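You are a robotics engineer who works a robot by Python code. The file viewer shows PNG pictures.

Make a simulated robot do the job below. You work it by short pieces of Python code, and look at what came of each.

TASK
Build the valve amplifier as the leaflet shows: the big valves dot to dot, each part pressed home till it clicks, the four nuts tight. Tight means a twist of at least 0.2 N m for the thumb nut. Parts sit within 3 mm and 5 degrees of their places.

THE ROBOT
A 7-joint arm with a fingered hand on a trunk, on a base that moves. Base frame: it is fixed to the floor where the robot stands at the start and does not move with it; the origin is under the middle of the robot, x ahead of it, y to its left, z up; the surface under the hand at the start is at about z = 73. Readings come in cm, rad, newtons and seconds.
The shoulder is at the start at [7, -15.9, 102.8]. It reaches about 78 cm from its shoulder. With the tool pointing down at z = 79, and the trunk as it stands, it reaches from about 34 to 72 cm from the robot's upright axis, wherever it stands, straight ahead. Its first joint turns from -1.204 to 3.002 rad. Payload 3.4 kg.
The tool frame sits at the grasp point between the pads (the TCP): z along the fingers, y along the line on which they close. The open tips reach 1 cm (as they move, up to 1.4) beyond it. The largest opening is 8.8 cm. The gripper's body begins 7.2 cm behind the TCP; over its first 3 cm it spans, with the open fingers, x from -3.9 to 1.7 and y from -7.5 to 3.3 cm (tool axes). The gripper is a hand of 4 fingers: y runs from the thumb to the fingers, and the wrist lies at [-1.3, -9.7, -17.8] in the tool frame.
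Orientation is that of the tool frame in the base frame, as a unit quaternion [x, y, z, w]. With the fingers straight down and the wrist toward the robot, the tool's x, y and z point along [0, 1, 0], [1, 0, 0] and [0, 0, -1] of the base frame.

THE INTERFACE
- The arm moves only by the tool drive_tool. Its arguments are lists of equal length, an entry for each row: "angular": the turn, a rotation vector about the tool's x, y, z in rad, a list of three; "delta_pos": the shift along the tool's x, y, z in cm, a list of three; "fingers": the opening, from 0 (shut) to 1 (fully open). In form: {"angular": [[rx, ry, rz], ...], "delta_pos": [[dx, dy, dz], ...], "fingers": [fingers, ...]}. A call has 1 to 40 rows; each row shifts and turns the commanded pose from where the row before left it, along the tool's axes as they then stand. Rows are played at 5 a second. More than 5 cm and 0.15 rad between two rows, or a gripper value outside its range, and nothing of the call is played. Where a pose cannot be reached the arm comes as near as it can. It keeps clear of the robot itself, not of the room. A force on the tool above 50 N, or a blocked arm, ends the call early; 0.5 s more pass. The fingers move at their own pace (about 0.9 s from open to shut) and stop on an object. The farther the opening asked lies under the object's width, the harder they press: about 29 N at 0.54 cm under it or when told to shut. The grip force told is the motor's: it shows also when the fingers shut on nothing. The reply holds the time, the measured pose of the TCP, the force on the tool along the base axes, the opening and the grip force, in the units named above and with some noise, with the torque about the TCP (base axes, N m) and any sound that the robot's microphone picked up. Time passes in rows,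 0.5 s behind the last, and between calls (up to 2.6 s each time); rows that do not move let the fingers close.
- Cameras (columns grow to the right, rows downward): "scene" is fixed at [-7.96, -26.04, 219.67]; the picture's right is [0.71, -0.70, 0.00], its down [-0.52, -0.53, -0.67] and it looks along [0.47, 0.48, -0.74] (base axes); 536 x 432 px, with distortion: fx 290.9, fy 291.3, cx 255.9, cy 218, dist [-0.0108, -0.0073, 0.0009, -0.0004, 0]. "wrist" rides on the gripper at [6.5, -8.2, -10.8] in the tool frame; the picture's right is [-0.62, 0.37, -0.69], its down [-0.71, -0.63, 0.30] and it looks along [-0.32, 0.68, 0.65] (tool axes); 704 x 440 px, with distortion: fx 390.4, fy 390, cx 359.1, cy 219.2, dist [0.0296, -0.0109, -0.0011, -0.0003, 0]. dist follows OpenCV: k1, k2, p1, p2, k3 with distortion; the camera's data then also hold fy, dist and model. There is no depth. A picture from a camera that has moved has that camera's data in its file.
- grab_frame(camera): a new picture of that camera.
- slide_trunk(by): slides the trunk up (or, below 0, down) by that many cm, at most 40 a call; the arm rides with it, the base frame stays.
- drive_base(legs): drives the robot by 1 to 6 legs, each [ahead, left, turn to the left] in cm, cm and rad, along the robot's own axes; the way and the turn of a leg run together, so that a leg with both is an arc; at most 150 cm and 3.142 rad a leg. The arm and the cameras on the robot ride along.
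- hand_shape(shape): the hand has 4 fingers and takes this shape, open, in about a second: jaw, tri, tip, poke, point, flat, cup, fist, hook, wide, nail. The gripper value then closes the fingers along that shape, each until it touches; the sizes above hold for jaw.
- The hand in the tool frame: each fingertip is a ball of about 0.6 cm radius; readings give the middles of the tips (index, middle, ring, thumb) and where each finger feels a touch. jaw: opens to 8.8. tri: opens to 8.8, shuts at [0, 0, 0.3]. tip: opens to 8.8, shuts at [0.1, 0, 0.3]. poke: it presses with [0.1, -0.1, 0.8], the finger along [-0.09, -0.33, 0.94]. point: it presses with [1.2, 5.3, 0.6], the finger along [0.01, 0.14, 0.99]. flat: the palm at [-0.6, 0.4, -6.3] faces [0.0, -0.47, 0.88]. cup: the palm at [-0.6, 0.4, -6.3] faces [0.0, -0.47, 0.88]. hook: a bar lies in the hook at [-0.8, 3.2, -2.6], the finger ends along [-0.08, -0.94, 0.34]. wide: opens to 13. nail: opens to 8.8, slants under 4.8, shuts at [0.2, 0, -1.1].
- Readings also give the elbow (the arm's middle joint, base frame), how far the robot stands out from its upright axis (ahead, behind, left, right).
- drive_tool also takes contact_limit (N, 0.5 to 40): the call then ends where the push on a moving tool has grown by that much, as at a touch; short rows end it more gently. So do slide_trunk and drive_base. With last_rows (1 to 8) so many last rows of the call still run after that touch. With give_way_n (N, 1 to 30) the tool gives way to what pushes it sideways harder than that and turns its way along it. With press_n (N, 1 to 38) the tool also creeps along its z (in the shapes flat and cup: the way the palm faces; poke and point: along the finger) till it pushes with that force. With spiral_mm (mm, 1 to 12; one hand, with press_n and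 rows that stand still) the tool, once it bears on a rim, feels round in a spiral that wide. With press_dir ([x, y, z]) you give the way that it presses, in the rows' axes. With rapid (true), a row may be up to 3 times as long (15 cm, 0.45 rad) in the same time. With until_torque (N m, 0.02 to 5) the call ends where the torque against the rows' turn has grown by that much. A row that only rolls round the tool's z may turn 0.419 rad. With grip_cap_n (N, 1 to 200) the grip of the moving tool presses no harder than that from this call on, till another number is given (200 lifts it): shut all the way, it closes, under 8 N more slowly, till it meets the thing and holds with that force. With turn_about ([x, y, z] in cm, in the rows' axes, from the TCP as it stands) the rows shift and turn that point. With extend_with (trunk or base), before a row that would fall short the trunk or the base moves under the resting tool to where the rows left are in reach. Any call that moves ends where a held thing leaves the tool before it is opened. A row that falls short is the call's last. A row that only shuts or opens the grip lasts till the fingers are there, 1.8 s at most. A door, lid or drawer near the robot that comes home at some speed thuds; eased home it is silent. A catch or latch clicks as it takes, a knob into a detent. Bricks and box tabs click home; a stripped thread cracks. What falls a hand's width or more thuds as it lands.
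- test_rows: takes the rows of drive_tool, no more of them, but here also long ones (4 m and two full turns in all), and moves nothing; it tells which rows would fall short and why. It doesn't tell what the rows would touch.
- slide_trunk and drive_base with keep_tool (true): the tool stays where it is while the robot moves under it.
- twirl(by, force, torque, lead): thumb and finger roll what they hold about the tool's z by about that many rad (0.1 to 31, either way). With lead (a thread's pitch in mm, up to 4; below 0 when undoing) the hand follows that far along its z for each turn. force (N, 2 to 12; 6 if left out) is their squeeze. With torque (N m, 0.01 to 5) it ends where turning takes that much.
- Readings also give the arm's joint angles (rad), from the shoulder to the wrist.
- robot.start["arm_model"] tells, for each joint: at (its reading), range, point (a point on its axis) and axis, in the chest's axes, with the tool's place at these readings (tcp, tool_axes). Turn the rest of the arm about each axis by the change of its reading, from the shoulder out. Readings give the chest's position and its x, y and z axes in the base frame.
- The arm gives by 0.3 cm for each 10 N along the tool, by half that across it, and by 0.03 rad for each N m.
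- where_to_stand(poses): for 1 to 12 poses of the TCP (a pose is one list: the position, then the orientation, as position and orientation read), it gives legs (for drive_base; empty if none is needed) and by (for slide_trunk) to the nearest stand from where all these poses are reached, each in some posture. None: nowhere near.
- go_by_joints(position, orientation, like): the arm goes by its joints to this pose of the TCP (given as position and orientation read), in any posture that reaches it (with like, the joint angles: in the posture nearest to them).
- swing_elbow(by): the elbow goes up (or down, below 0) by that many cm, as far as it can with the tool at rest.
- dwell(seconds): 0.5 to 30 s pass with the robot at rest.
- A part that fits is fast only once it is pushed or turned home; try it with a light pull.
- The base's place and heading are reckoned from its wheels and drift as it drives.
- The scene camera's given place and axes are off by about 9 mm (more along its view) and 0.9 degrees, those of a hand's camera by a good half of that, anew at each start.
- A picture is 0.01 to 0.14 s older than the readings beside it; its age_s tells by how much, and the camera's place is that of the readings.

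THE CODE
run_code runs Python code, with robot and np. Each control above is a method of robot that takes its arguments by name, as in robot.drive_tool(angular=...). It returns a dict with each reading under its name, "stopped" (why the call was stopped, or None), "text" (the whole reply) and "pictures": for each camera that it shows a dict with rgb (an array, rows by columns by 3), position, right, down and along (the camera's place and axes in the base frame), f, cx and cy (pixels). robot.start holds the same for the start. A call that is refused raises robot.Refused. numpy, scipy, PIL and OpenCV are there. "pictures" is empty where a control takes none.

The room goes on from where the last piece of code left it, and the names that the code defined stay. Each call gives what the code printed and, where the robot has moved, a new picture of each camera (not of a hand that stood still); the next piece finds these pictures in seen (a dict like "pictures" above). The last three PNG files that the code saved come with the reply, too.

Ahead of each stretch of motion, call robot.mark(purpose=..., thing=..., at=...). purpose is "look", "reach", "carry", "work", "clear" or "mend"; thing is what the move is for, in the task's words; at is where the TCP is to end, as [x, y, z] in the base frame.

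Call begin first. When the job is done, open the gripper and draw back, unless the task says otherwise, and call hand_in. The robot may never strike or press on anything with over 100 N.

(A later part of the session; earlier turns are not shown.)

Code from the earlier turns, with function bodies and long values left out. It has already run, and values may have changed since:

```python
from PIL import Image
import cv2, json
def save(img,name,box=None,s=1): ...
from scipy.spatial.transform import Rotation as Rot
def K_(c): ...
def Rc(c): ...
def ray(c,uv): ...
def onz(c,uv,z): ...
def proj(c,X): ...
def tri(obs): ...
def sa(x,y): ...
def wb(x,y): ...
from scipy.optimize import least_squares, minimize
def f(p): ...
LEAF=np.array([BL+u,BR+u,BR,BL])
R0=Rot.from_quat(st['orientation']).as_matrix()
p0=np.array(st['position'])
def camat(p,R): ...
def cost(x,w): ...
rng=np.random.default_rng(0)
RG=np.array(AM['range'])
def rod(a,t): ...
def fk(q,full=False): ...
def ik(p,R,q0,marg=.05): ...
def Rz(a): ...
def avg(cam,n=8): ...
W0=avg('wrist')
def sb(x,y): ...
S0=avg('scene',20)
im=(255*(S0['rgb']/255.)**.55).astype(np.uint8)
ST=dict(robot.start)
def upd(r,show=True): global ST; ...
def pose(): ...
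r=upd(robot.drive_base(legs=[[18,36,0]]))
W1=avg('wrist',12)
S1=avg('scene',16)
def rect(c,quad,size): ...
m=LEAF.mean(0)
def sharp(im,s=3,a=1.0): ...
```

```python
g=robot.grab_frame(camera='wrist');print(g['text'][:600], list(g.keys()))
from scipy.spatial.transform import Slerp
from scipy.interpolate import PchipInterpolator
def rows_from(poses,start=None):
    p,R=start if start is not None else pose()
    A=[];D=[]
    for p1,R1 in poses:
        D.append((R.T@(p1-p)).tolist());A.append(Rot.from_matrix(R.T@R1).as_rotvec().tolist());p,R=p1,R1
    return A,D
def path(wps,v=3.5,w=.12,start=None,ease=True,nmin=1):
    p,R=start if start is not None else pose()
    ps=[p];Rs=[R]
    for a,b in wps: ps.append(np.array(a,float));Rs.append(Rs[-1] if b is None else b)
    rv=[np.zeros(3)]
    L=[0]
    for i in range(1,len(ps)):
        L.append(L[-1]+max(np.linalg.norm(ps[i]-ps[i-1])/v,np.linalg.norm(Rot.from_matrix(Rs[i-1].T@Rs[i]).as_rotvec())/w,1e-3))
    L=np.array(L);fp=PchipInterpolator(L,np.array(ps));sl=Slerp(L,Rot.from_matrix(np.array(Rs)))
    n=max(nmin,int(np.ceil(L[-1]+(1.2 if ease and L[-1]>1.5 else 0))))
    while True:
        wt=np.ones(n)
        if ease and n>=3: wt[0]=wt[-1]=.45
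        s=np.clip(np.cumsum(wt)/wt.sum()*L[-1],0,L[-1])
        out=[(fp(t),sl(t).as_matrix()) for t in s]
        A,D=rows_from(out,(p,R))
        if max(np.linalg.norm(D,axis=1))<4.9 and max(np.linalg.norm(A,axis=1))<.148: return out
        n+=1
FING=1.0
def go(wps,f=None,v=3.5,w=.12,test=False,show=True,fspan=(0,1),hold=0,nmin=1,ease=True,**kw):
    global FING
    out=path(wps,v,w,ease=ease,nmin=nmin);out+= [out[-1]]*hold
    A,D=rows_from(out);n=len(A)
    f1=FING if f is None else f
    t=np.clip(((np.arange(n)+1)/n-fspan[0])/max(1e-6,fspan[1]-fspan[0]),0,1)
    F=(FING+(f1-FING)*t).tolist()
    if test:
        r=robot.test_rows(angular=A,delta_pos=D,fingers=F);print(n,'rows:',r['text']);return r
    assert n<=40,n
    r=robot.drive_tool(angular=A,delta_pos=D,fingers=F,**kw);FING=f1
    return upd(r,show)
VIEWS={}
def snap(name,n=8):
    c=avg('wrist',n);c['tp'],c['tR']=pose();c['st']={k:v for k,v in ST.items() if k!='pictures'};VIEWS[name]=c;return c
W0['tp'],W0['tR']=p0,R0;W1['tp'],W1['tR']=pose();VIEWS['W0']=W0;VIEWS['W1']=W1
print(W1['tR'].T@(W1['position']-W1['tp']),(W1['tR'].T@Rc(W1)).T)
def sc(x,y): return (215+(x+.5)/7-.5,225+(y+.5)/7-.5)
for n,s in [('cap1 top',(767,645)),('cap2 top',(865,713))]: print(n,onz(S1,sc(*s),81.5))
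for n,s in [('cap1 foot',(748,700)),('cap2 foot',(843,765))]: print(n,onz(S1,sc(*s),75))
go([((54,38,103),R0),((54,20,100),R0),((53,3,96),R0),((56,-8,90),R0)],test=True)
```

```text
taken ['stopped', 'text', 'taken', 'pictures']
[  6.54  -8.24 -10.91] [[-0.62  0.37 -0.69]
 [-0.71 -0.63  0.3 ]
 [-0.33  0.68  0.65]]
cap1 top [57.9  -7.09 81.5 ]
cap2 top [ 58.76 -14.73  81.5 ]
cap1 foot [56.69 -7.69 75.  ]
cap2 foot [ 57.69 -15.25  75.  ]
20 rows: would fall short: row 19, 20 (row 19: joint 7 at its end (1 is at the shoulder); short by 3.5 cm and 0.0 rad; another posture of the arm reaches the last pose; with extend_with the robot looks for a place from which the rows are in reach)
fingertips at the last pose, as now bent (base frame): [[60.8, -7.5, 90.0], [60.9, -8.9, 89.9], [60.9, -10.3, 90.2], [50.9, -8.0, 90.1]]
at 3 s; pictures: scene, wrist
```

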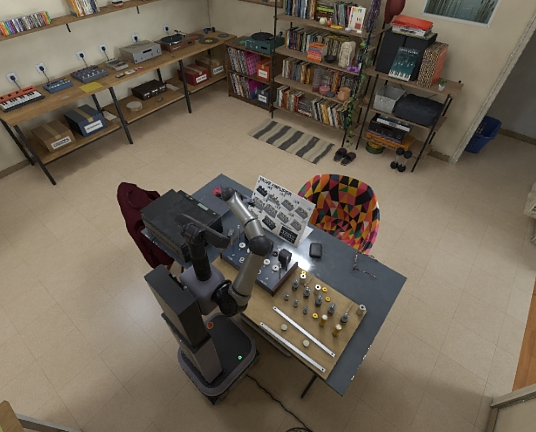

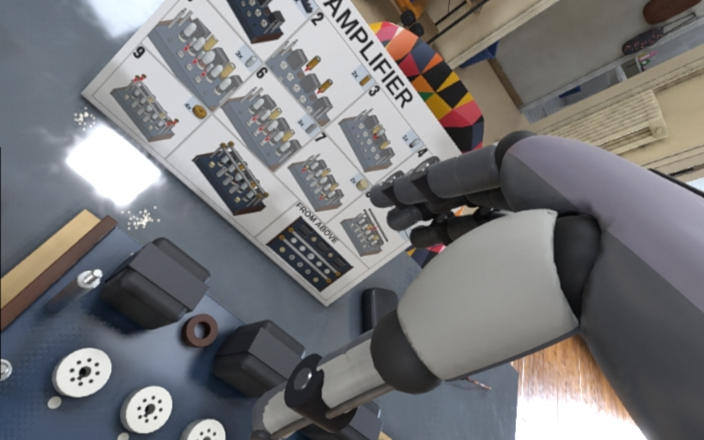

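```python
def chest(): return np.array(ST['chest position']),np.array(ST['chest axes']).T
def tochest(p,R,C=None):
    c,M=C if C is not None else chest();return M.T@(np.array(p)-c),M.T@R
def allik(p,R,C=None,n=24):
    pc,Rc_=tochest(p,R,C);sol=[]
    for k in range(n):
        qi=rng.uniform(RG[:,0],RG[:,1])
        def f(q):
            a,b=fk(q);return np.r_[(a-pc),20*Rot.from_matrix(b@Rc_.T).as_rotvec(),.6*np.exp(-3*(q-RG[:,0])),.6*np.exp(-3*(RG[:,1]-q))]
        r=least_squares(f,qi,bounds=(RG[:,0],RG[:,1]),max_nfev=50)
        if np.linalg.norm(r.fun[:6])<.15 and not any(np.abs(r.x-s).max()<.5 for s in sol): sol.append(r.x)
    return sol
def marg(q): return np.minimum(q-RG[:,0],RG[:,1]-q).min()
c_,M_=chest()
a,b=fk(np.array(ST['joint angles']));print(c_+M_@a,ST['position'])
for n,p,ys in [('cap',(57,-7.5,80),(-.8,-.4,0)),('capplace',(69,47,86),(0,.5)),('valve',(62,5,80),(-.5,0))]:
    for y in ys:
        for s in allik(p,Rz(y)@R0,n=10): print(n,y,s,'m',round(marg(s),2),'elbow',c_+M_@fk(s,True)[2][3])
```

```text
[ 60.71  51.23 111.04] [60.87, 51.46, 110.98]
cap -0.8 [-0.06  0.62 -2.57  2.1   0.35  1.72 -2.62] m 0.0 elbow [25.74  2.96 80.75]
cap -0.8 [ 1.32  1.81  1.62  2.1  -2.26 -1.14  1.31] m 0.41 elbow [ 21.21  -7.4  103.73]
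cap -0.8 [ 2.42  0.15 -0.74  2.1  -0.7   0.34  1.  ] m 0.41 elbow [ 44.22  14.44 121.95]
cap -0.8 [ 1.63  1.81  1.35  2.1   0.86  1.19 -1.88] m 0.41 elbow [ 20.87  -7.36 101.83]
cap -0.8 [-0.85  1.23 -2.31  2.1  -2.36 -1.34  1.12] m 0.26 elbow [20.46 -6.58 96.32]
cap -0.4 [ 1.44  1.89  1.51  2.05 -2.06 -0.87  0.77] m 0.46 elbow [ 18.82  -7.02 103.31]
cap -0.4 [ 1.25  1.89  1.66  2.05  1.09  0.82 -2.34] m 0.46 elbow [ 19.15  -7.01 104.83]
cap -0.4 [-0.81  1.11 -2.27  2.05  0.96  1.17 -2.58] m 0.3 elbow [18.46 -5.54 94.04]
cap -0.4 [ 2.36  0.18 -0.86  2.05 -1.12  0.66  1.05] m 0.46 elbow [ 45.14  13.43 120.6 ]
cap -0.4 [-0.28  2.47  2.45  2.05  2.81 -0.14  2.91] m 0.05 elbow [ 32.53   1.74 122.11]
cap 0 [0.09 2.17 2.35 1.93 2.44 0.18 2.67] m 0.22 elbow [ 25.5   -3.81 116.83]
cap 0 [ 2.28  0.24 -0.95  1.93  1.76 -0.95 -2.2 ] m 0.59 elbow [ 46.05  11.8  118.71]
cap 0 [ 2.28  0.24 -0.94  1.93 -1.38  0.94  0.94] m 0.59 elbow [ 45.9   11.66 118.83]
cap 0 [-0.73  1.08 -2.26  1.93 -1.87 -1.12 -0.03] m 0.3 elbow [18.55 -5.2  93.02]
capplace 0 [ 1.89  0.18  1.26  1.66  1.2   1.25 -1.55] m 0.58 elbow [ 51.5   18.27 110.66]
capplace 0 [ 1.91  0.18  1.24  1.66 -1.93 -1.23  1.6 ] m 0.58 elbow [ 51.38  18.42 111.1 ]
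capplace 0.5 [ 1.78  0.35  1.36  1.7   1.2   1.01 -2.11] m 0.75 elbow [ 51.44  13.82 107.91]
capplace 0.5 [ 1.84  0.33  1.3   1.7  -1.9  -0.97  1.05] m 0.74 elbow [ 51.23  14.12 109.2 ]
capplace 0.5 [ 2.57 -0.39  0.35  1.71 -2.47  0.14  2.55] m 0.01 elbow [ 40.57  32.13 122.73]
valve -0.5 [ 2.56  0.16 -0.37  2.2   0.03  0.29  0.11] m 0.32 elbow [ 41.94  15.14 124.21]
valve -0.5 [ 1.74  1.54  1.23  2.2   0.84  1.22 -1.8 ] m 0.31 elbow [ 28.61  -7.34 102.34]
valve -0.5 [ 2.69  0.58 -0.21  2.2  -2.35 -0.49  2.19] m 0.27 elbow [ 37.23   4.77 122.32]
valve 0 [ 2.5   0.15 -0.54  2.13 -1.13  0.52  0.77] m 0.38 elbow [ 43.02  15.   123.26]
valve 0 [ 1.63  1.65  1.34  2.13 -2.05 -0.88  0.66] m 0.38 elbow [ 25.57  -7.61 102.07]
valve 0 [ 1.44  1.64  1.53  2.13  1.1   0.87 -2.47] m 0.38 elbow [ 25.63  -7.61 102.46]
valve 0 [ 2.73  0.59 -0.37  2.13  2.74 -0.15  2.87] m 0.12 elbow [ 36.35   4.21 122.41]
valve 0 [-0.92  1.47 -2.35  2.13 -2.06 -0.93  0.63] m 0.21 elbow [ 25.33  -7.54 100.55]
valve 0 [ 0.82 -0.4  -2.12  2.13  2.77 -1.85 -1.13] m 0.0 elbow [45.07 29.36 85.57]
valve 0 [ 0.59 -0.24 -2.34  2.13 -0.13  1.91  2.28] m 0.1 elbow [41.6  25.17 80.8 ]
at 3 s; pictures: none, as the robot has not moved
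```

```python
def Ry(a): return Rz(a)@R0
r=go([((55,37,102),Ry(.1)),((55,19,99),Ry(-.2)),((54,3,95),Ry(-.6)),((56,-7,90),Ry(-.75))],test=True)
if 'short' not in r['text'].split('\n')[0] or 'no row' in r['text']:
    robot.mark(purpose='reach',thing='capacitor',at=[57,-7.5,80])
    go([((55,37,102),Ry(.1))]);c=snap('A');print(ST['joint angles'],ST['elbow']);save(c['rgb'],'a.png',None,2)
```

```text
20 rows: every row is in reach
fingertips at the last pose, as now bent (base frame): [[59.8, -10.0, 90.0], [58.9, -11.1, 89.9], [58.0, -12.1, 90.2], [52.2, -3.6, 90.1]]
clock=4.6 position=[55.0, 36.92, 101.98] contact_force=[-0.9, 1.4, 0.6] wrist_torque=[0.01, -0.01, -0.01] width=8.76 grasp_force=0.1 | stopped: None
   > joints allow a turn about the tool's z of: [5.411, -1.047]
[2.473, 0.66, 1.361, 2.231, 1.703, 1.351, -1.676] [39.89, 6.02, 121.35]
at 5 s; pictures: scene, wrist, a.png
```

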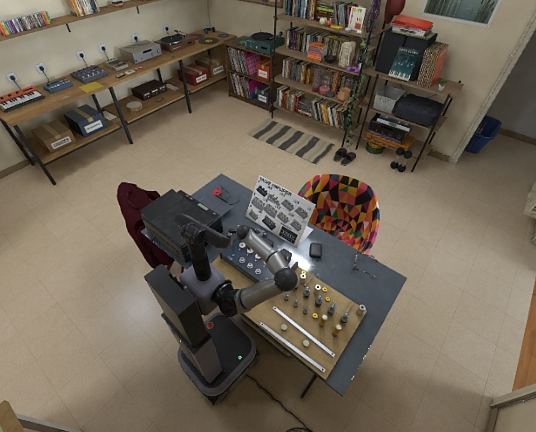

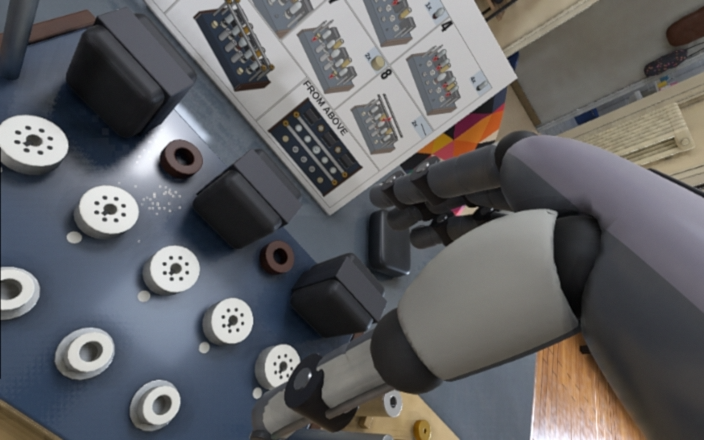

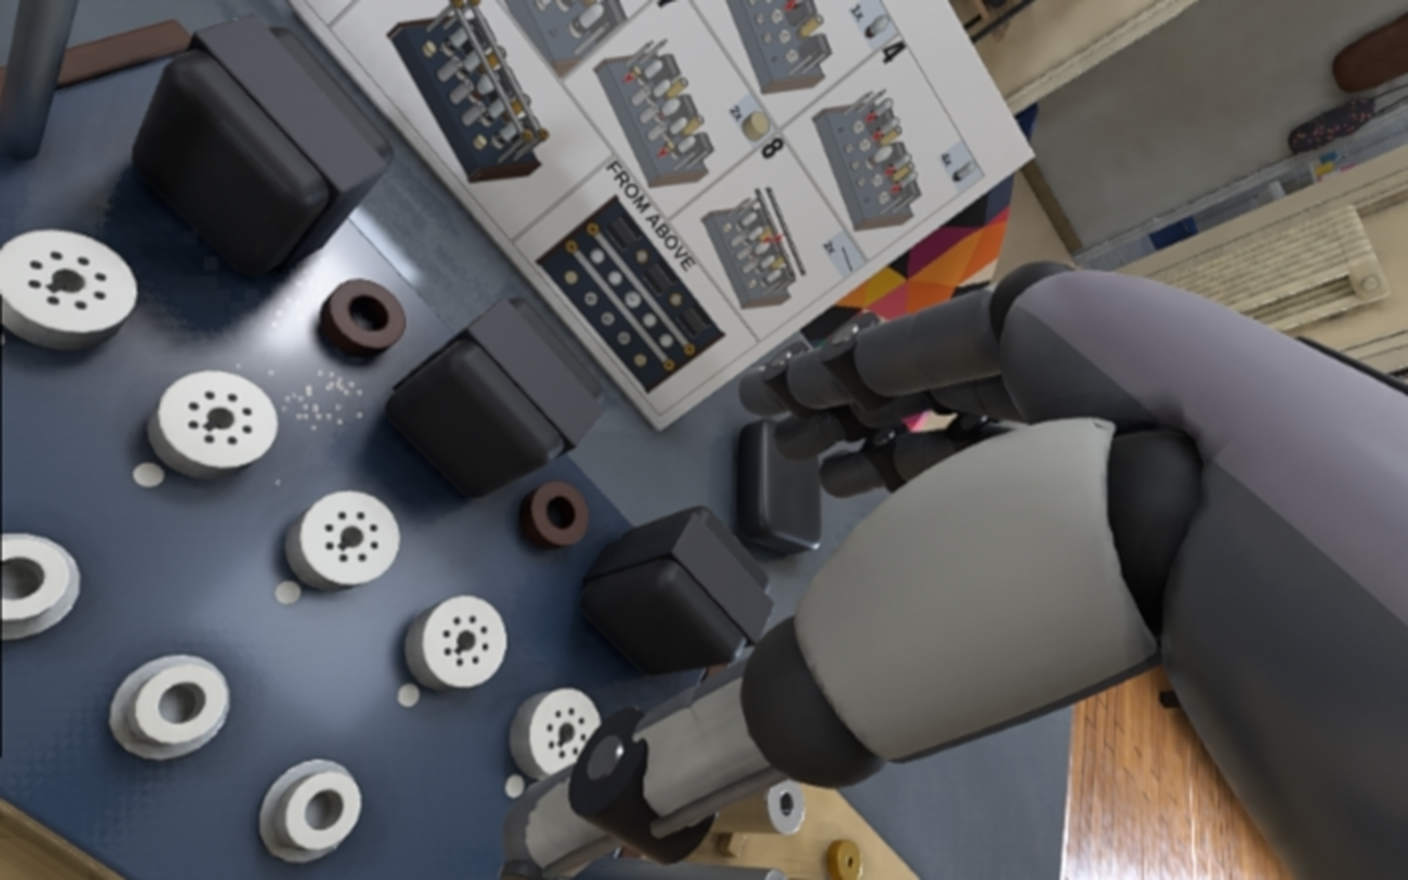

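```python
go([((55,19,99),Ry(-.2))]);c=snap('B');print(ST['joint angles'],ST['elbow']);save(c['rgb'],'a.png',None,2)
go([((54,3,95),Ry(-.6))]);c=snap('C');print(ST['joint angles'],ST['elbow']);save(c['rgb'],'b.png',None,2)
```

```text
clock=7.4 position=[54.98, 18.97, 99.11] contact_force=[0.0, 0.1, 0.5] wrist_torque=[-0.02, -0.02, -0.03] width=8.76 grasp_force=0.1 | stopped: None
   > joints allow a turn about the tool's z of: [5.061, -0.873]
[2.573, 1.292, 1.154, 2.44, 1.534, 1.569, -1.845] [31.11, -5.27, 110.74]
clock=9.2 position=[53.87, 3.17, 95.06] contact_force=[0.2, 0.0, 0.2] wrist_torque=[-0.05, 0.02, -0.01] width=8.76 grasp_force=0.0 | stopped: None
   > joints allow a turn about the tool's z of: [0.349, -0.698]
[2.56, 1.784, 1.091, 2.395, 1.178, 1.808, -2.046] [24.03, -7.15, 99.2]
at 9 s; pictures: scene, wrist, a.png, b.png
```

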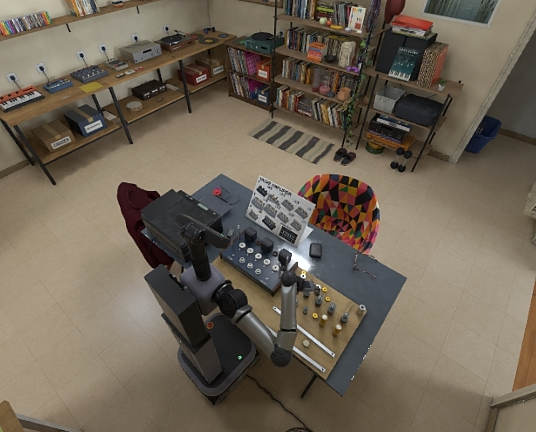

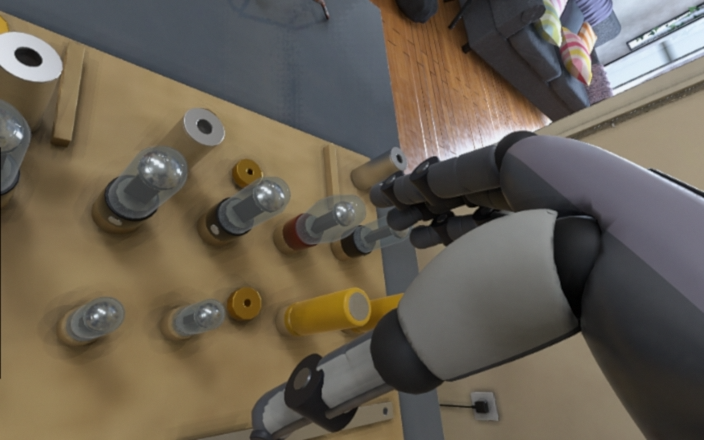

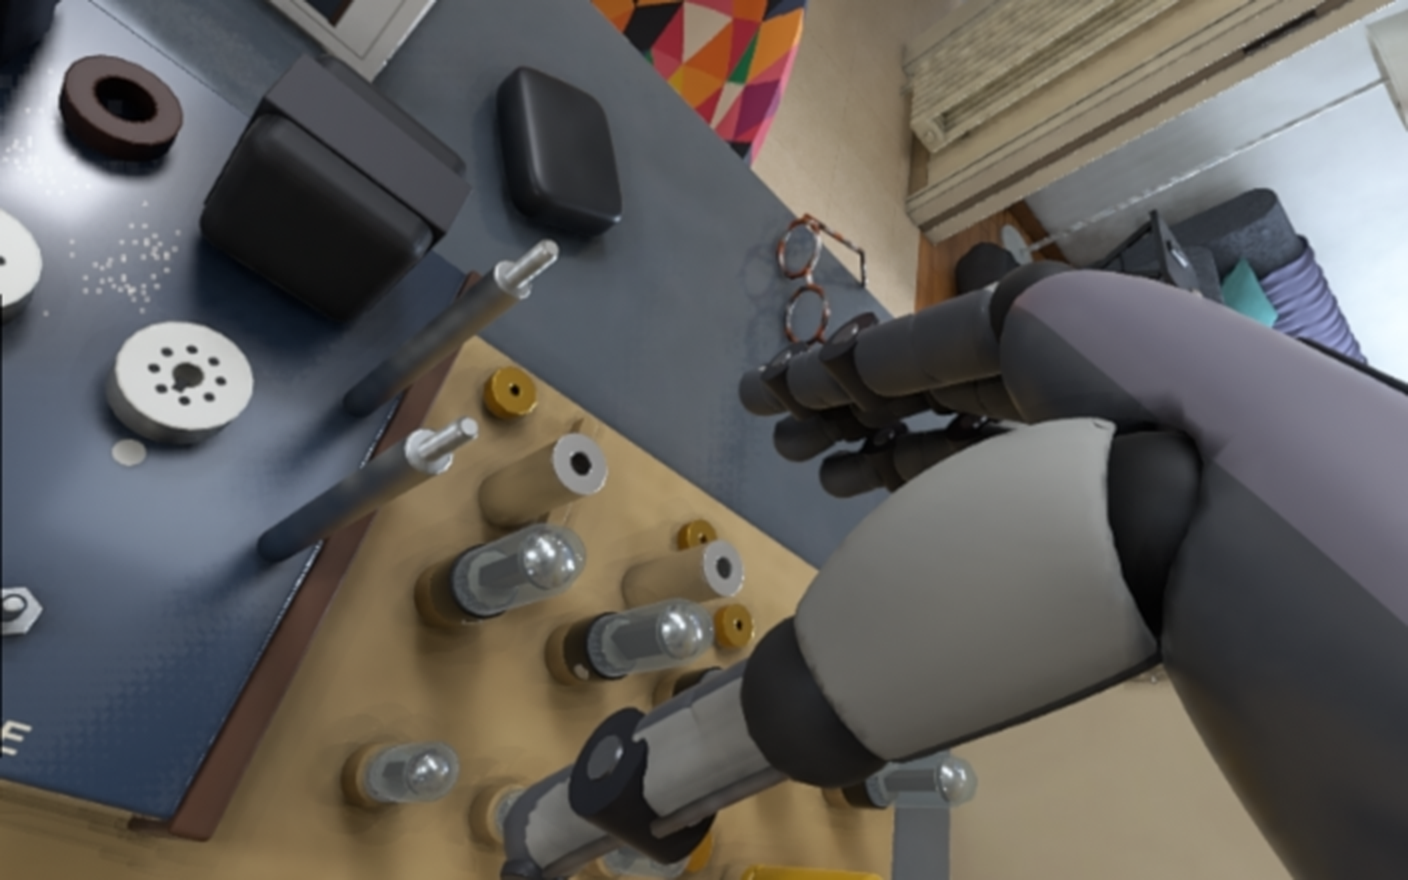

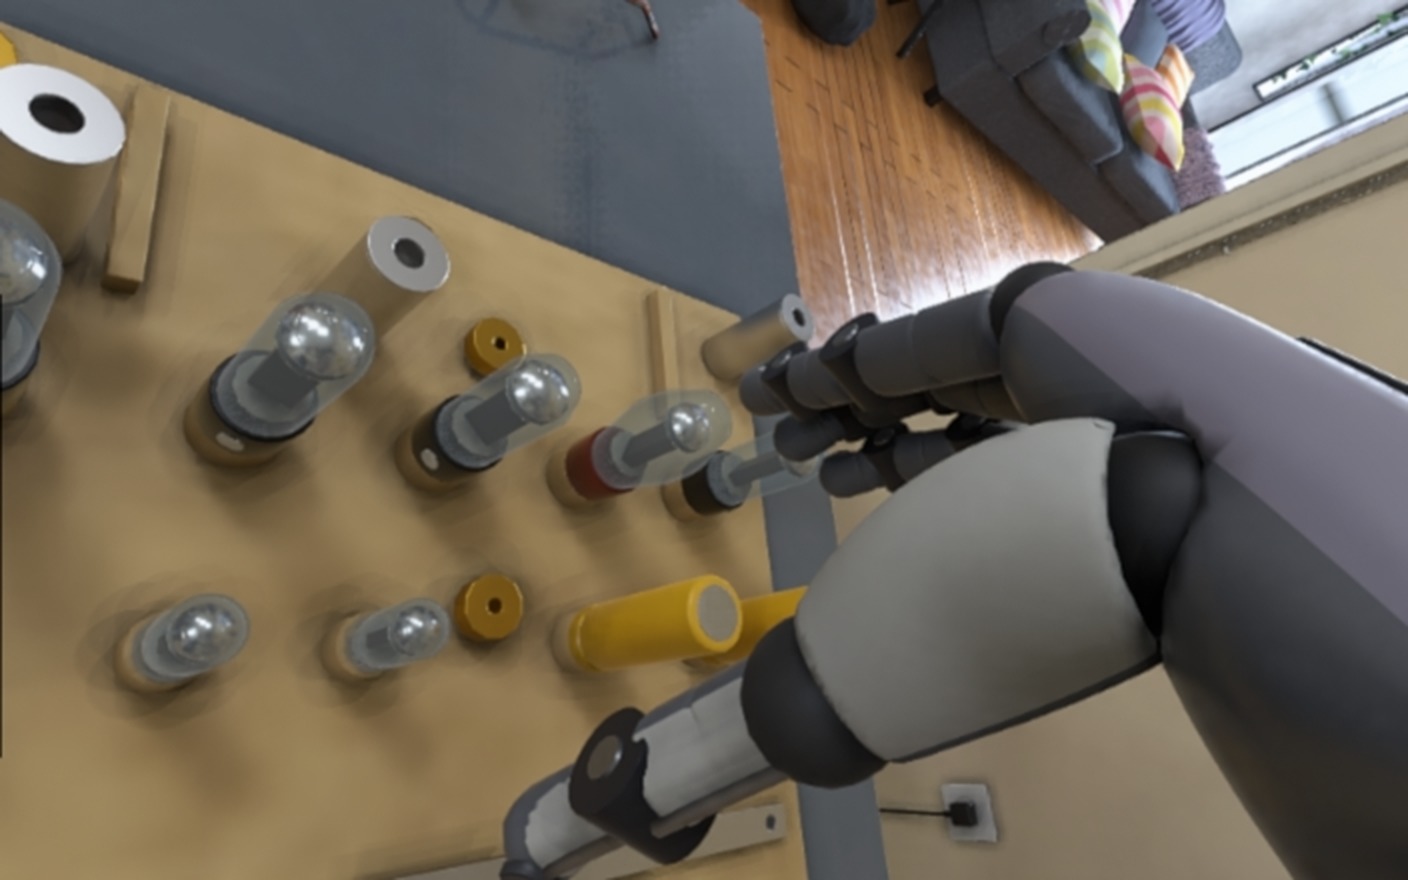

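```python
OB={'W1':dict(s1=(172,740),s2=(298,818),d1=(108,805),cL=(402,658),lBR=(653,612)),
'A':dict(s1=(68,281),s2=(220,418),s3=(351,536),s4=(466,640),s5=(566,733),d2=(148,475),d3=(287,592),d4=(408,695),d5=(514,786),cL=(367,313),cR=(560,513),can1=(786,803),n1=(847,860),lBR=(659,429),t2=(182,702),t3=(323,808)),
'B':dict(s5=(187,375),d5=(128,452),cR=(124,99),n1=(514,390),can1=(580,462),can2=(724,567),n2=(702,538),n3=(739,625),lBR=(371,80),pB=(548,250),pF=(468,428)),
'C':dict(can1=(55,112),can2=(408,253),n3=(500,343),n4=(494,605)),
'W0':dict(s3=(62,50),s4=(184,160),s5=(293,256),d3=(10,93),d4=(138,201),d5=(250,295),cR=(290,100),n1=(508,343),can1=(539,385),can2=(638,488),n4=(583,697),lBR=(452,124),t3=(42,233),n3=(652,557),pB=(510,194),pF=(439,264))}
OB={v:{k:np.array(wb(*u)) for k,u in d.items()} for v,d in OB.items()}
CAL=np.zeros(6)
def cal(c,x=None,dv=None):
    x=CAL if x is None else x
    R=Rc(c);p=np.array(c['position'])+R@x[:3];R=R@Rot.from_rotvec(x[3:]).as_matrix()
    if dv is None: dv=c.get('dv')
    if dv is not None: p=p+dv[:3];R=Rot.from_rotvec(dv[3:]).as_matrix()@R
    o=dict(c);o['position']=p;o['right'],o['down'],o['along']=R.T;o.pop('dv',None);return o
names=sorted({k for d in OB.values() for k in d if sum(k in e for e in OB.values())>1})
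X0={k:tri([(VIEWS[v],d[k]) for v,d in OB.items() if k in d])[0] for k in names}
vs=list(OB)
def res(x):
    out=[x[:3]/.4,x[3:6]/.008];n=6+6*len(vs);X=dict(zip(names,x[n:].reshape(-1,3)))
    for i,v in enumerate(vs):
        dv=x[6+6*i:12+6*i];out.append(dv/(np.array([.8,.8,.15,.003,.003,.01]) if v=='W0' else np.array([.05,.05,.05,.0015,.0015,.0015])))
        c=cal(VIEWS[v],x[:6],dv);ks=[k for k in OB[v] if k in X]
        out.append(((proj(c,[X[k] for k in ks])-[OB[v][k] for k in ks])/.5).ravel())
    return np.concatenate(out)
r=least_squares(res,np.r_[np.zeros(6+6*len(vs)),np.concatenate([X0[k] for k in names])],loss='soft_l1')
cov=np.linalg.inv(r.jac.T@r.jac)
print(r.cost,len(r.fun),r.x[:3],r.x[3:6]*57.3,np.sqrt(np.diag(cov))[:3],np.sqrt(np.diag(cov))[3:6]*57.3)
for i,v in enumerate(vs): print(v,r.x[6+6*i:9+6*i],r.x[9+6*i:12+6*i]*57.3);VIEWS[v]['dv']=r.x[6+6*i:12+6*i]
CAL=r.x[:6].copy();XP=dict(zip(names,r.x[6+6*len(vs):].reshape(-1,3)))
for k in names: print(k,XP[k])
tips=np.array(ST['fingertips']);c=VIEWS['C']
print(proj(c,c['tp']+tips@c['tR'].T)*2,proj(cal(c),c['tp']+tips@c['tR'].T)*2)
for v in 'ABC':
    c=VIEWS[v];a,b=fk(np.array(c['st']['joint angles']));cc=np.array(c['st']['chest position']);M=np.array(c['st']['chest axes']).T
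    print(v,c['tR'].T@(c['position']-c['tp']),cc,cc+M@a-c['tp'],Rot.from_matrix(M@b@c['tR'].T).as_rotvec()*57.3,c['st']['robot x, y, heading'])
```

```text
136.9092725343198 132 [0.25 0.47 0.09] [ 0.17 -0.21 -1.12] [0.42 0.41 0.36] [0.28 0.4  0.32]
W1 [ 0.   -0.01  0.  ] [-0.01  0.01  0.01]
A [ 0.03  0.04 -0.01] [ 0.07 -0.05  0.01]
B [-0.08 -0.12  0.01] [-0.03  0.   -0.05]
C [ 0.01  0.02 -0.  ] [ 0.03 -0.01  0.04]
W0 [0.39 0.43 0.02] [-0.5   0.38 -0.  ]
cL [66.59 46.52 81.62]
cR [67.31 34.38 82.34]
can1 [67.31 13.99 81.71]
can2 [67.53  4.26 81.73]
d3 [56.75 39.41 81.12]
d4 [57.29 33.4  81.18]
d5 [57.83 27.42 81.24]
lBR [84.15 31.32 73.99]
n1 [59.27 21.83 94.22]
n3 [68.56 -2.32 76.38]
n4 [56.55 -3.1  76.53]
pB [63.1  23.11 94.76]
pF [57.28 22.51 94.83]
s1 [58.24 51.83 82.13]
s2 [58.67 45.71 82.37]
s3 [59.14 39.67 82.76]
s4 [59.67 33.67 82.81]
s5 [60.24 27.64 82.8 ]
t3 [52.38 33.32 82.81]
[[757.98 413.57]
 [790.52 457.17]
 [832.96 492.28]
 [556.28 839.71]] [[752.27 397.61]
 [784.39 442.62]
 [826.48 478.97]
 [535.03 811.35]]
A [  6.47  -8.21 -10.86] [ 17.58  36.33 102.7 ] [-0.06 -0.1   0.08] [-0.03  0.05  0.01] [17.65, 36.37, 0.01]
B [  6.61  -8.   -10.79] [ 17.56  36.28 102.7 ] [-0.03 -0.22  0.06] [-0.07 -0.01 -0.18] [17.65, 36.37, 0.01]
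C [  6.59  -8.28 -10.96] [ 17.54  36.25 102.7 ] [-0.09 -0.02  0.05] [ 0.08 -0.06  0.04] [17.65, 36.37, 0.01]
at 9 s; pictures: none, as the robot has not moved
```

```python
OB['A']['n2']=OB['A'].pop('n1')
print([robot.grab_frame(camera='wrist')['pictures']['wrist']['position'] for _ in range(3)])
def gray(c): return cv2.cvtColor(c['rgb'],cv2.COLOR_RGB2GRAY)
sift=cv2.SIFT_create(contrastThreshold=.02)
def leafpts(v):
    c=cal(VIEWS[v]);Q=m+(LEAF-m)*1.15;im=cv2.cvtColor(rect(c,Q,(800,565)),cv2.COLOR_RGB2GRAY);return c,Q,im
c1,Q,i1=leafpts('W1');c2,_,i2=leafpts('A')
pts=cv2.goodFeaturesToTrack(i2[:, :],120,.05,25,mask=np.pad(np.ones((300,330),np.uint8),((220,45),(270,200))))
p1,stt,err=cv2.calcOpticalFlowPyrLK(cv2.GaussianBlur(i2,(0,0),1.5),cv2.GaussianBlur(i1,(0,0),1.2),pts,None,winSize=(25,25),maxLevel=2)
H,inl=cv2.findHomography(pts,p1,cv2.RANSAC,1.0);print(len(pts),inl.sum())
def l2x(uv): return Q[0]+uv[0]/799*(Q[1]-Q[0])+uv[1]/564*(Q[3]-Q[0])
for i,(a,b) in enumerate(list(zip(pts[inl.ravel()>0,0],p1[inl.ravel()>0,0]))[:14]):
    OB['A'][f'L{i}']=proj(c2,l2x(a));OB['W1'][f'L{i}']=proj(c1,l2x(b))
def BA(show=True):
    global CAL,XP
    names=sorted({k for d in OB.values() for k in d if sum(k in e for e in OB.values())>1});vs=list(OB)
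    X0={k:tri([(cal(VIEWS[v]),d[k]) for v,d in OB.items() if k in d])[0] for k in names}
    def res(x):
        out=[x[:3]/.35,x[3:6]/.007];n=6+6*len(vs);X=dict(zip(names,x[n:].reshape(-1,3)))
        for i,v in enumerate(vs):
            dv=x[6+6*i:12+6*i];out.append(dv/(np.array([.8,.8,.15,.003,.003,.01]) if v=='W0' else np.array([.05,.05,.05,.0015,.0015,.0015])))
            c=cal(VIEWS[v],x[:6],dv);ks=[k for k in OB[v] if k in X]
            out.append(((proj(c,[X[k] for k in ks])-[OB[v][k] for k in ks])/.4).ravel())
        for grp in (['s1','s2','s3','s4','s5'],['cL','cR'],['can1','can2'],['n1','n2','n3','n4'],['d3','d4','d5']):
            z=np.array([X[k][2] for k in grp if k in X]);out.append((z-z.mean())/.02)
        return np.concatenate(out)
    r=least_squares(res,np.r_[CAL,np.zeros(6*len(vs)),np.concatenate([X0[k] for k in names])],loss='soft_l1')
    cov=np.linalg.inv(r.jac.T@r.jac)
    print(r.cost,len(r.fun),r.x[:3],r.x[3:6]*57.3,np.sqrt(np.diag(cov))[:3],np.sqrt(np.diag(cov))[3:6]*57.3)
    CAL=r.x[:6].copy();XP=dict(zip(names,r.x[6+6*len(vs):].reshape(-1,3)))
    for i,v in enumerate(vs):
        VIEWS[v]['dv']=r.x[6+6*i:12+6*i];c=cal(VIEWS[v])
        e={k:np.round(proj(c,XP[k])-OB[v][k],1) for k in OB[v] if k in XP and np.linalg.norm(proj(c,XP[k])-OB[v][k])>.8}
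        print(v,r.x[6+6*i:9+6*i],r.x[9+6*i:12+6*i]*57.3,e)
    if show:
        for k in names:
            if k[0]!='L': print(k,XP[k])
BA()
```

```text
[array([ 50.81,  13.36, 105.97]), array([ 50.81,  13.36, 105.97]), array([ 50.81,  13.36, 105.97])]
30 17
26.81614205672072 206 [0.22 0.2  0.12] [ 0.21  0.02 -0.96] [0.36 0.33 0.33] [0.21 0.28 0.27]
W1 [-0.   -0.02  0.  ] [-0.04  0.    0.04] {}
A [0.03 0.1  0.01] [ 0.12 -0.16 -0.02] {}
B [-0.05 -0.11 -0.  ] [-0.05  0.02 -0.04] {}
C [ 0.01  0.02 -0.01] [0.05 0.   0.03] {}
W0 [ 0.16 -0.01  0.12] [-0.13  0.34  0.13] {'lBR': array([-1.2,  0.4]), 'n3': array([1.5, 0.2])}
cL [66.76 46.73 82.13]
cR [67.88 34.55 82.14]
can1 [67.78 13.95 81.58]
can2 [68.01  4.12 81.58]
d3 [57.18 39.65 80.95]
d4 [57.74 33.57 80.95]
d5 [58.29 27.52 80.96]
lBR [84.57 31.39 74.13]
n1 [72.63 16.67 76.08]
n2 [72.52  2.08 76.08]
n3 [69.13 -2.61 76.08]
n4 [56.96 -3.41 76.08]
pB [64.01 23.08 94.22]
pF [57.93 22.49 94.32]
s1 [58.5  52.   82.59]
s2 [58.98 45.95 82.6 ]
s3 [59.6  39.91 82.6 ]
s4 [60.15 33.83 82.6 ]
s5 [60.69 27.74 82.6 ]
t3 [52.77 33.49 82.52]
at 9 s; pictures: none, as the robot has not moved
```

```python
def V(n): return cal(VIEWS[n])
print(tri([(V('C'),wb(717,615)),(V('W0'),wb(782,810))]))
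def circ(X,r,n=48,ax=None):
    t=np.linspace(0,2*np.pi,n,endpoint=False);P_=np.c_[r*np.cos(t),r*np.sin(t),0*t]
    if ax is not None: P_=P_@ax.T
    return np.array(X)+P_
def draw(c,box,s,circs=(),pts=(),lines=(),name='a.png',gam=1.,ret=False):
    x0,y0,x1,y1=[int(b) for b in box]
    im=np.array(Image.fromarray(c['rgb']).crop((x0,y0,x1,y1)).resize((int((x1-x0)*s),int((y1-y0)*s)),Image.BICUBIC))
    if gam!=1: im=(255*(im/255.)**gam).astype(np.uint8)
    T=lambda X:((proj(c,X)-[x0,y0]+.5)*s-.5)
    for X in circs:
        for u in T(X): cv2.circle(im,tuple(np.round(u*16).astype(int).tolist()),16,(0,255,0),-1,cv2.LINE_AA,4)
    for X in pts: cv2.drawMarker(im,tuple(np.round(T(X)).astype(int).tolist()),(255,0,255),cv2.MARKER_CROSS,12,1)
    for X in lines: cv2.polylines(im,[np.round(T(X)*16).astype(np.int32)],False,(0,255,255),1,cv2.LINE_AA,4)
    if ret: return im
    Image.fromarray(im).save(name)
print('trafo R top',[tri([(V('A'),wb(*a)),(V('B'),wb(*b))]) for a,b in [((668,556),(264,103)),((704,505),(305,53)),((752,642),(440,237))]])
print('trafo M top',tri([(V('A'),wb(467,330)),(V('W1'),(252*2/2,330))]) if 0 else '')
X=tri([(V('C'),wb(717,615)),(V('W0'),wb(782,810))])[0]
draw(V('C'),(260,260,400,360),8,[circ(X,1.1),circ([X[0],X[1],77],1.1),circ([X[0],X[1],75],1.2)])
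```

```text
(array([ 57.03, -14.68,  81.72]), [array([28.8, -2. ]), array([-19.1,  -7.8])])
trafo R top [(array([67.14, 30.99, 87.47]), [array([ 0.3, -0.3]), array([-0.4,  0.5])]), (array([70.  , 31.31, 87.8 ]), [array([-2.4,  1.9]), array([ 2.9, -3.3])]), (array([67.95, 24.86, 87.25]), [array([-0.7,  0.6]), array([ 0.8, -0.9])])]
trafo M top
at 9 s; pictures: a.png
```

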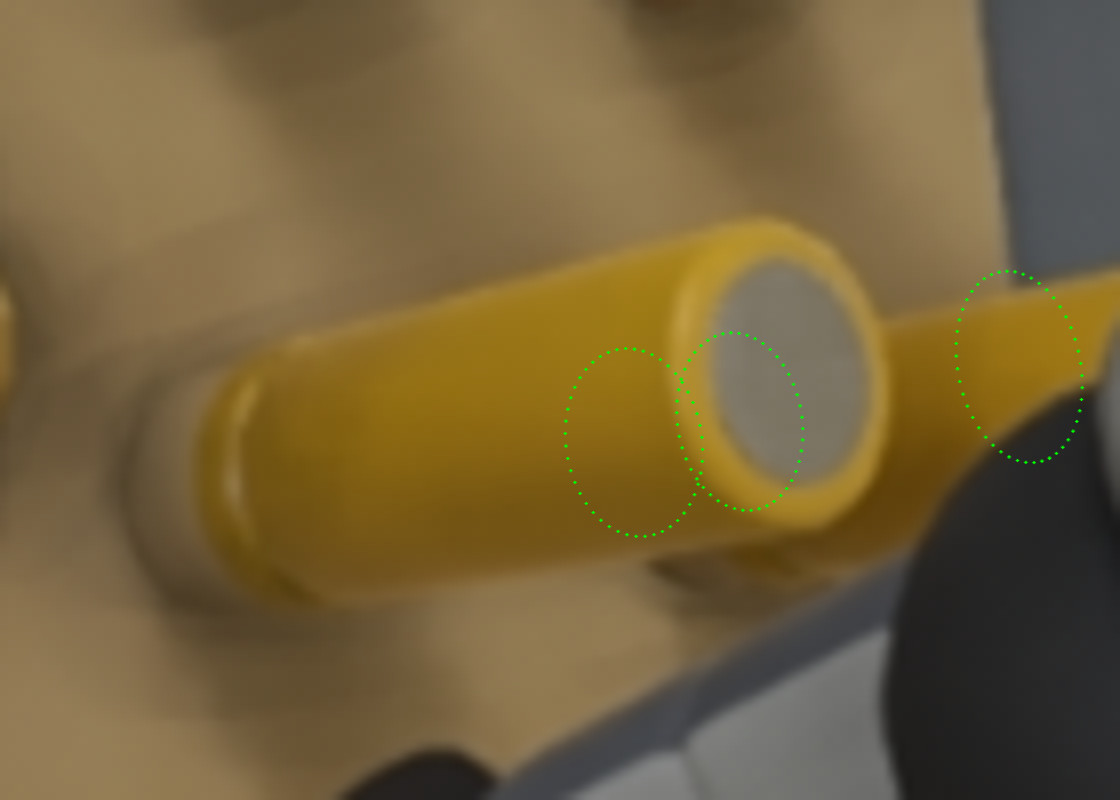

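```python
SO=dict(s1=(189,139),s4=(364,256),s5=(424,298),cR=(422,199),n1=(621,331),can1=(617,357),can2=(720,434),n2=(768,450),n3=(789,516),n4=(700,633),lBR=(574,158))
def calS(x):
    o=dict(S1);o['position']=S1['position']+x[:3];R=Rc(S1)@Rot.from_rotvec(x[3:]).as_matrix();o['right'],o['down'],o['along']=R.T;return o
def fitS():
    r=least_squares(lambda x:np.r_[x[:3]/.9,x[3:]/.015,((proj(calS(x),[XP[k] for k in SO])-[sc(*SO[k]) for k in SO])/.2).ravel()],np.zeros(6),loss='soft_l1')
    print(r.x[:3],r.x[3:]*57.3,r.fun[6:]*.2);return calS(r.x)
SC=fitS()
C1=tri([(V('C'),wb(717,615)),(SC,sc(767,645))]);C2=tri([(V('W0'),wb(782,810)),(SC,sc(865,713))]);print(C1,C2)
print('can3',tri([(V('C'),wb(798,316)),(SC,sc(1031,576))]),'bar2 R',tri([(V('C'),wb(772,822)),(SC,sc(821,903))]),'bar2 L',tri([(V('W0'),wb(234,677)),(SC,sc(421,583))]))
X=C1[0]
draw(V('C'),(260,260,400,360),8,[circ(X,.9),circ([X[0],X[1],76.3],1.2),circ([X[0],X[1],X[2]-.2],1.2),circ([X[0],X[1],75],1.2)])
```

```text
[ 0.46 -0.49  0.63] [-0.39 -0.    0.59] [ 0.51 -0.01 -0.09 -0.03  0.03 -0.07 -0.04 -0.29 -0.09  0.32 -0.04 -0.15  0.11  0.07 -0.23 -0.22  0.16  0.08  0.12  0.12 -0.27  0.13]
(array([55.88, -8.43, 84.22]), [array([ 0., -0.]), array([-0.,  0.])]) (array([ 56.7 , -15.93,  84.28]), [array([-0.3,  0.4]), array([ 0.1, -0.1])])
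can3 (array([ 74.64, -18.53,  81.46]), [array([-0.,  0.]), array([ 0., -0.])]) bar2 R (array([ 47.74, -20.53,  75.66]), [array([ 0.3, -0.6]), array([-0.1,  0.1])]) bar2 L (array([45.63, 13.93, 75.61]), [array([ 0.1, -0.1]), array([-0.,  0.])])
at 9 s; pictures: a.png
```

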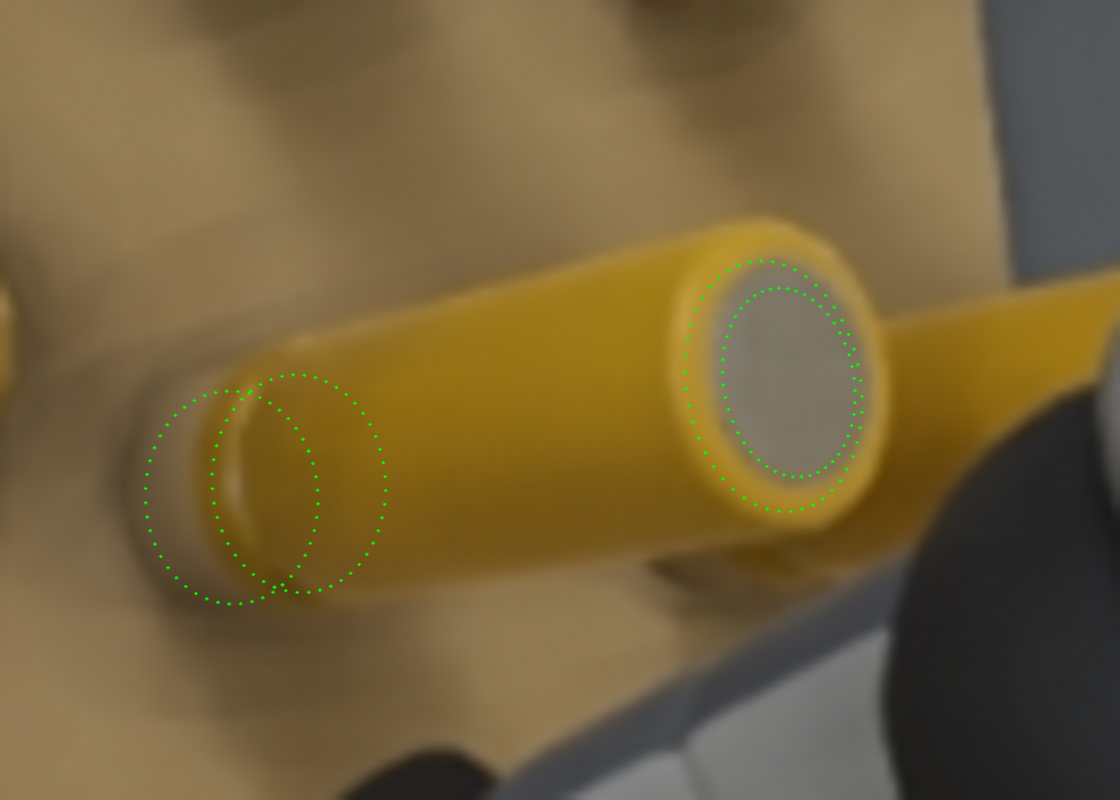

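```python
r=upd(robot.hand_shape(shape='tri'));print(r['fingertips']);FING=1.
r=go([((55.9,-8.4,89),Ry(-.55)),((55.9,-8.4,82.5),Ry(-.55))],test=True)
```

```text
clock=10.1 position=[53.87, 3.17, 95.06] contact_force=[0.0, -0.2, 0.1] wrist_torque=[0.02, 0.03, 0.01] width=8.61 grasp_force=0.0 | stopped: None
[[0.69, 4.96, 0.21], [-0.69, 4.98, 0.29], [-2.05, -0.6, -4.11], [0.06, -4.98, 0.12]]
7 rows: every row is in reach
fingertips at the last pose, as now bent (base frame): [[60.4, -10.4, 82.5], [59.8, -11.7, 82.4], [54.3, -9.9, 86.8], [51.6, -5.9, 82.5]]
at 10 s; pictures: scene, wrist
```

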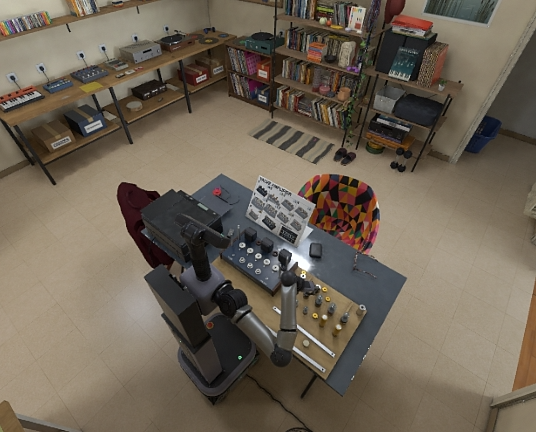

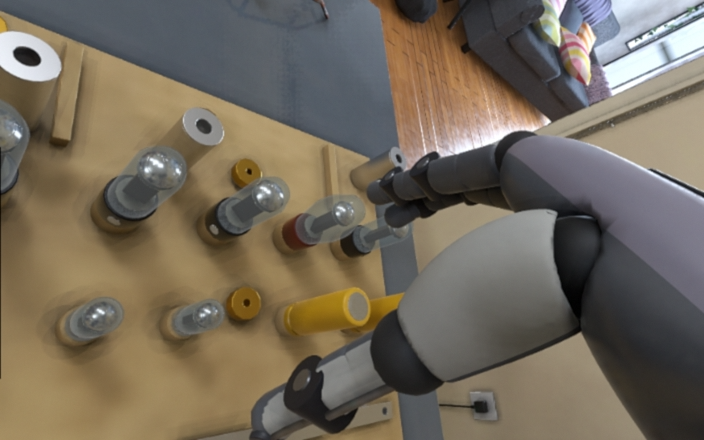

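```python
go([((55.9,-8.4,87.5),Ry(-.55))],f=.6,v=3);c=snap('D');print(ST['fingertips'],ST['joint angles'])
c=V('D');X=C1[0]
draw(c,(0,0,704,440),2,[circ(X,1.1),circ([X[0],X[1],76.3],1.5),circ(C2[0],1.1)],pts=[XP['n4'],XP['n3'],XP['n2']]+list(c['tp']+np.array(ST['fingertips'])@c['tR'].T))
```

```text
clock=12.0 position=[56.05, -8.44, 87.48] contact_force=[0.5, -0.1, -0.7] wrist_torque=[0.01, 0.02, 0.01] width=4.86 grasp_force=0.1 | stopped: None
   > joints allow a turn about the tool's z of: [5.585, -0.349]
[[0.78, 2.99, 0.36], [-0.83, 3.08, 0.21], [-2.02, -0.52, -4.77], [0.06, -3.06, 0.31]] [2.45, 2.009, 1.023, 2.093, 0.997, 1.463, -2.494]
at 12 s; pictures: scene, wrist, a.png
```

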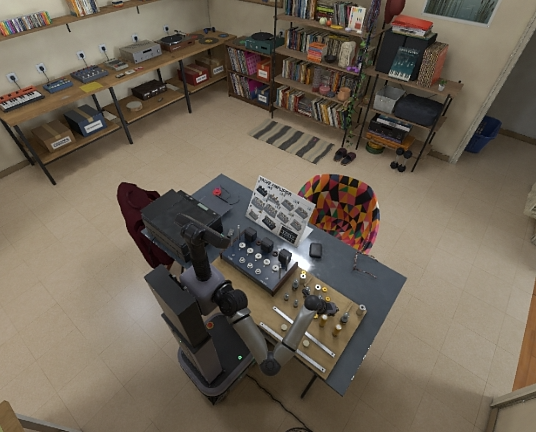

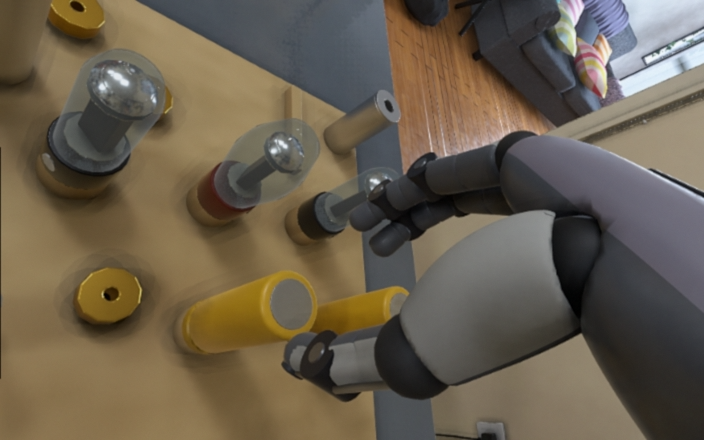

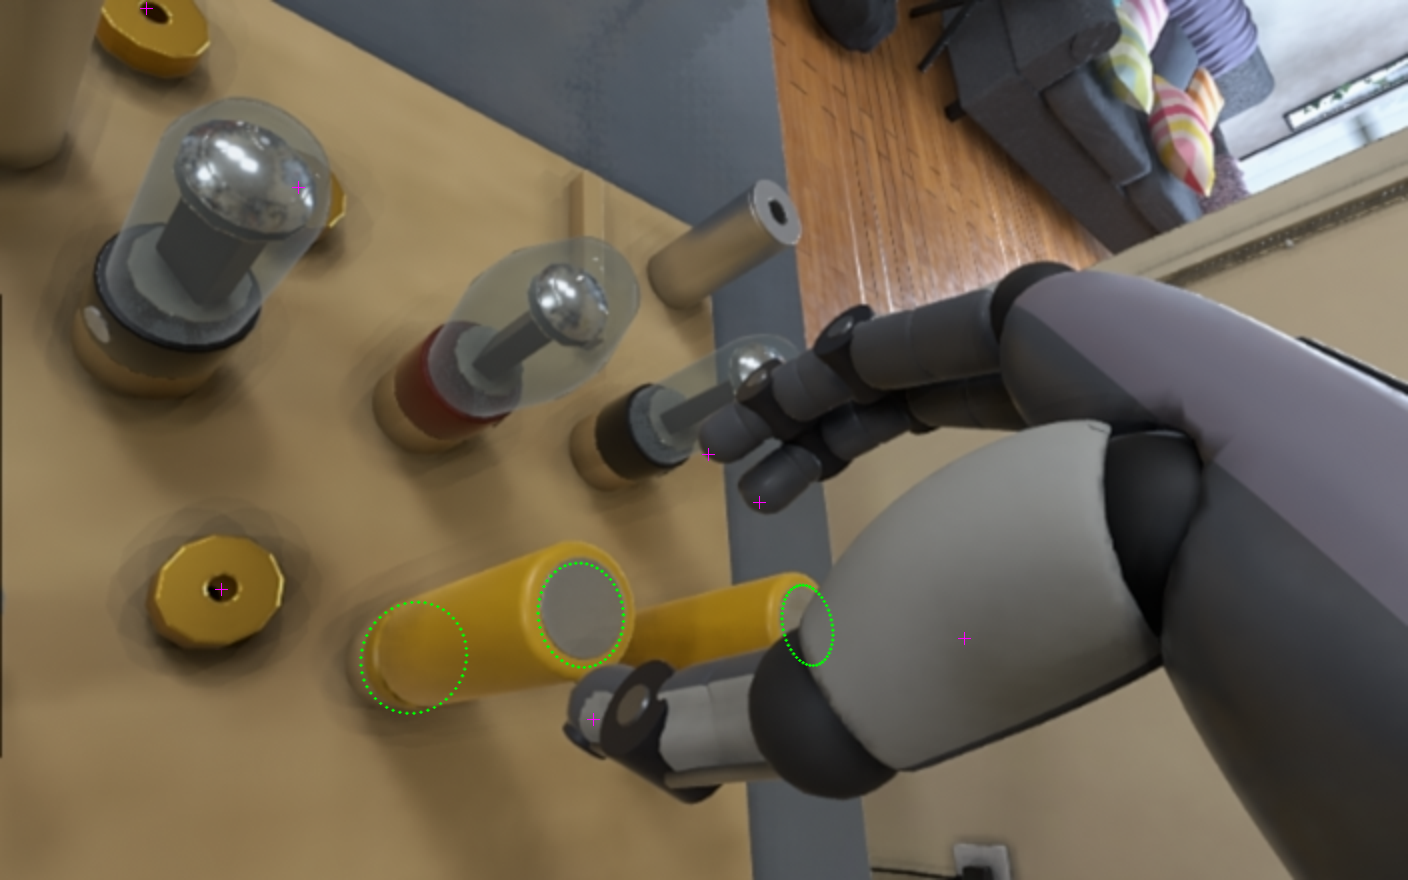

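```python
OB['D']={k:np.array(wb(*u)) for k,u in dict(n4=(222,588),n2=(154,13),can3=(778,211),cap1=(581,615)).items()}
OB['C']['cap1']=np.array([260+790/8-.44,260+373/8-.44]);OB['C']['can3']=np.array(wb(798,316))
BA()
def sph(c,X,r,n=40):
    d=X-c['position'];d/=np.linalg.norm(d);a=np.cross(d,[0,0,1.]);a/=np.linalg.norm(a);return circ(X,r,n,np.array([a,np.cross(d,a),d]).T)
def tipsw(c):
    tp=c['position']*0+VIEWS_tp(c)[0];return tp+np.array(c['st']['fingertips'])@VIEWS_tp(c)[1].T
CAMt=np.array([6.52,-8.18,-10.87])
CAMR=Rot.from_matrix(np.array([VIEWS[v]['tR'].T@Rc(VIEWS[v]) for v in VIEWS])).mean().as_matrix()
def toolof(raw):
    R=Rc(raw)@CAMR.T;return raw['position']-R@CAMt,R
def toolcam(raw):
    o=dict(raw);o.pop('dv',None);o['position']=CAMt.copy();o['right'],o['down'],o['along']=CAMR.T;return cal(o)
ims=[]
for v in ('D','B'):
    c=toolcam(VIEWS[v]);T=np.array(VIEWS[v]['st']['fingertips'])
    ims.append(draw(c,(235,170,455,440),4,[sph(c,t,.6) for t in T],ret=True,gam=.7))
Image.fromarray(np.hstack(ims)).save('a.png')
```

```text
29.967577021039943 224 [0.28 0.26 0.15] [ 0.2   0.06 -0.88] [0.39 0.33 0.34] [0.19 0.25 0.25]
W1 [ 0.   -0.02  0.  ] [-0.04 -0.01  0.05] {}
A [0.02 0.11 0.01] [ 0.11 -0.16 -0.02] {}
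B [-0.05 -0.1  -0.01] [-0.05  0.03 -0.05] {}
C [-0.    0.03 -0.02] [ 0.07 -0.02 -0.02] {}
W0 [0.12 0.02 0.1 ] [-0.14  0.35  0.09] {'lBR': array([-1.2,  0.3]), 'n3': array([1.6, 0.3])}
D [ 0.01 -0.    0.01] [-0.    0.02  0.05] {}
cL [66.8  46.64 82.15]
cR [67.91 34.46 82.15]
can1 [67.78 13.86 81.58]
can2 [67.99  4.02 81.58]
can3 [ 74.48 -18.54  81.57]
cap1 [55.82 -8.46 84.26]
d3 [57.21 39.58 80.96]
d4 [57.76 33.49 80.96]
d5 [58.3  27.44 80.96]
lBR [84.61 31.28 74.14]
n1 [72.75 16.53 75.93]
n2 [72.63  1.81 75.93]
n3 [69.19 -2.81 75.94]
n4 [56.99 -3.55 75.94]
pB [64.01 22.99 94.22]
pF [57.93 22.41 94.32]
s1 [58.54 51.93 82.6 ]
s2 [59.01 45.87 82.61]
s3 [59.63 39.83 82.6 ]
s4 [60.17 33.75 82.6 ]
s5 [60.7  27.66 82.6 ]
t3 [52.78 33.42 82.53]
at 12 s; pictures: a.png
```

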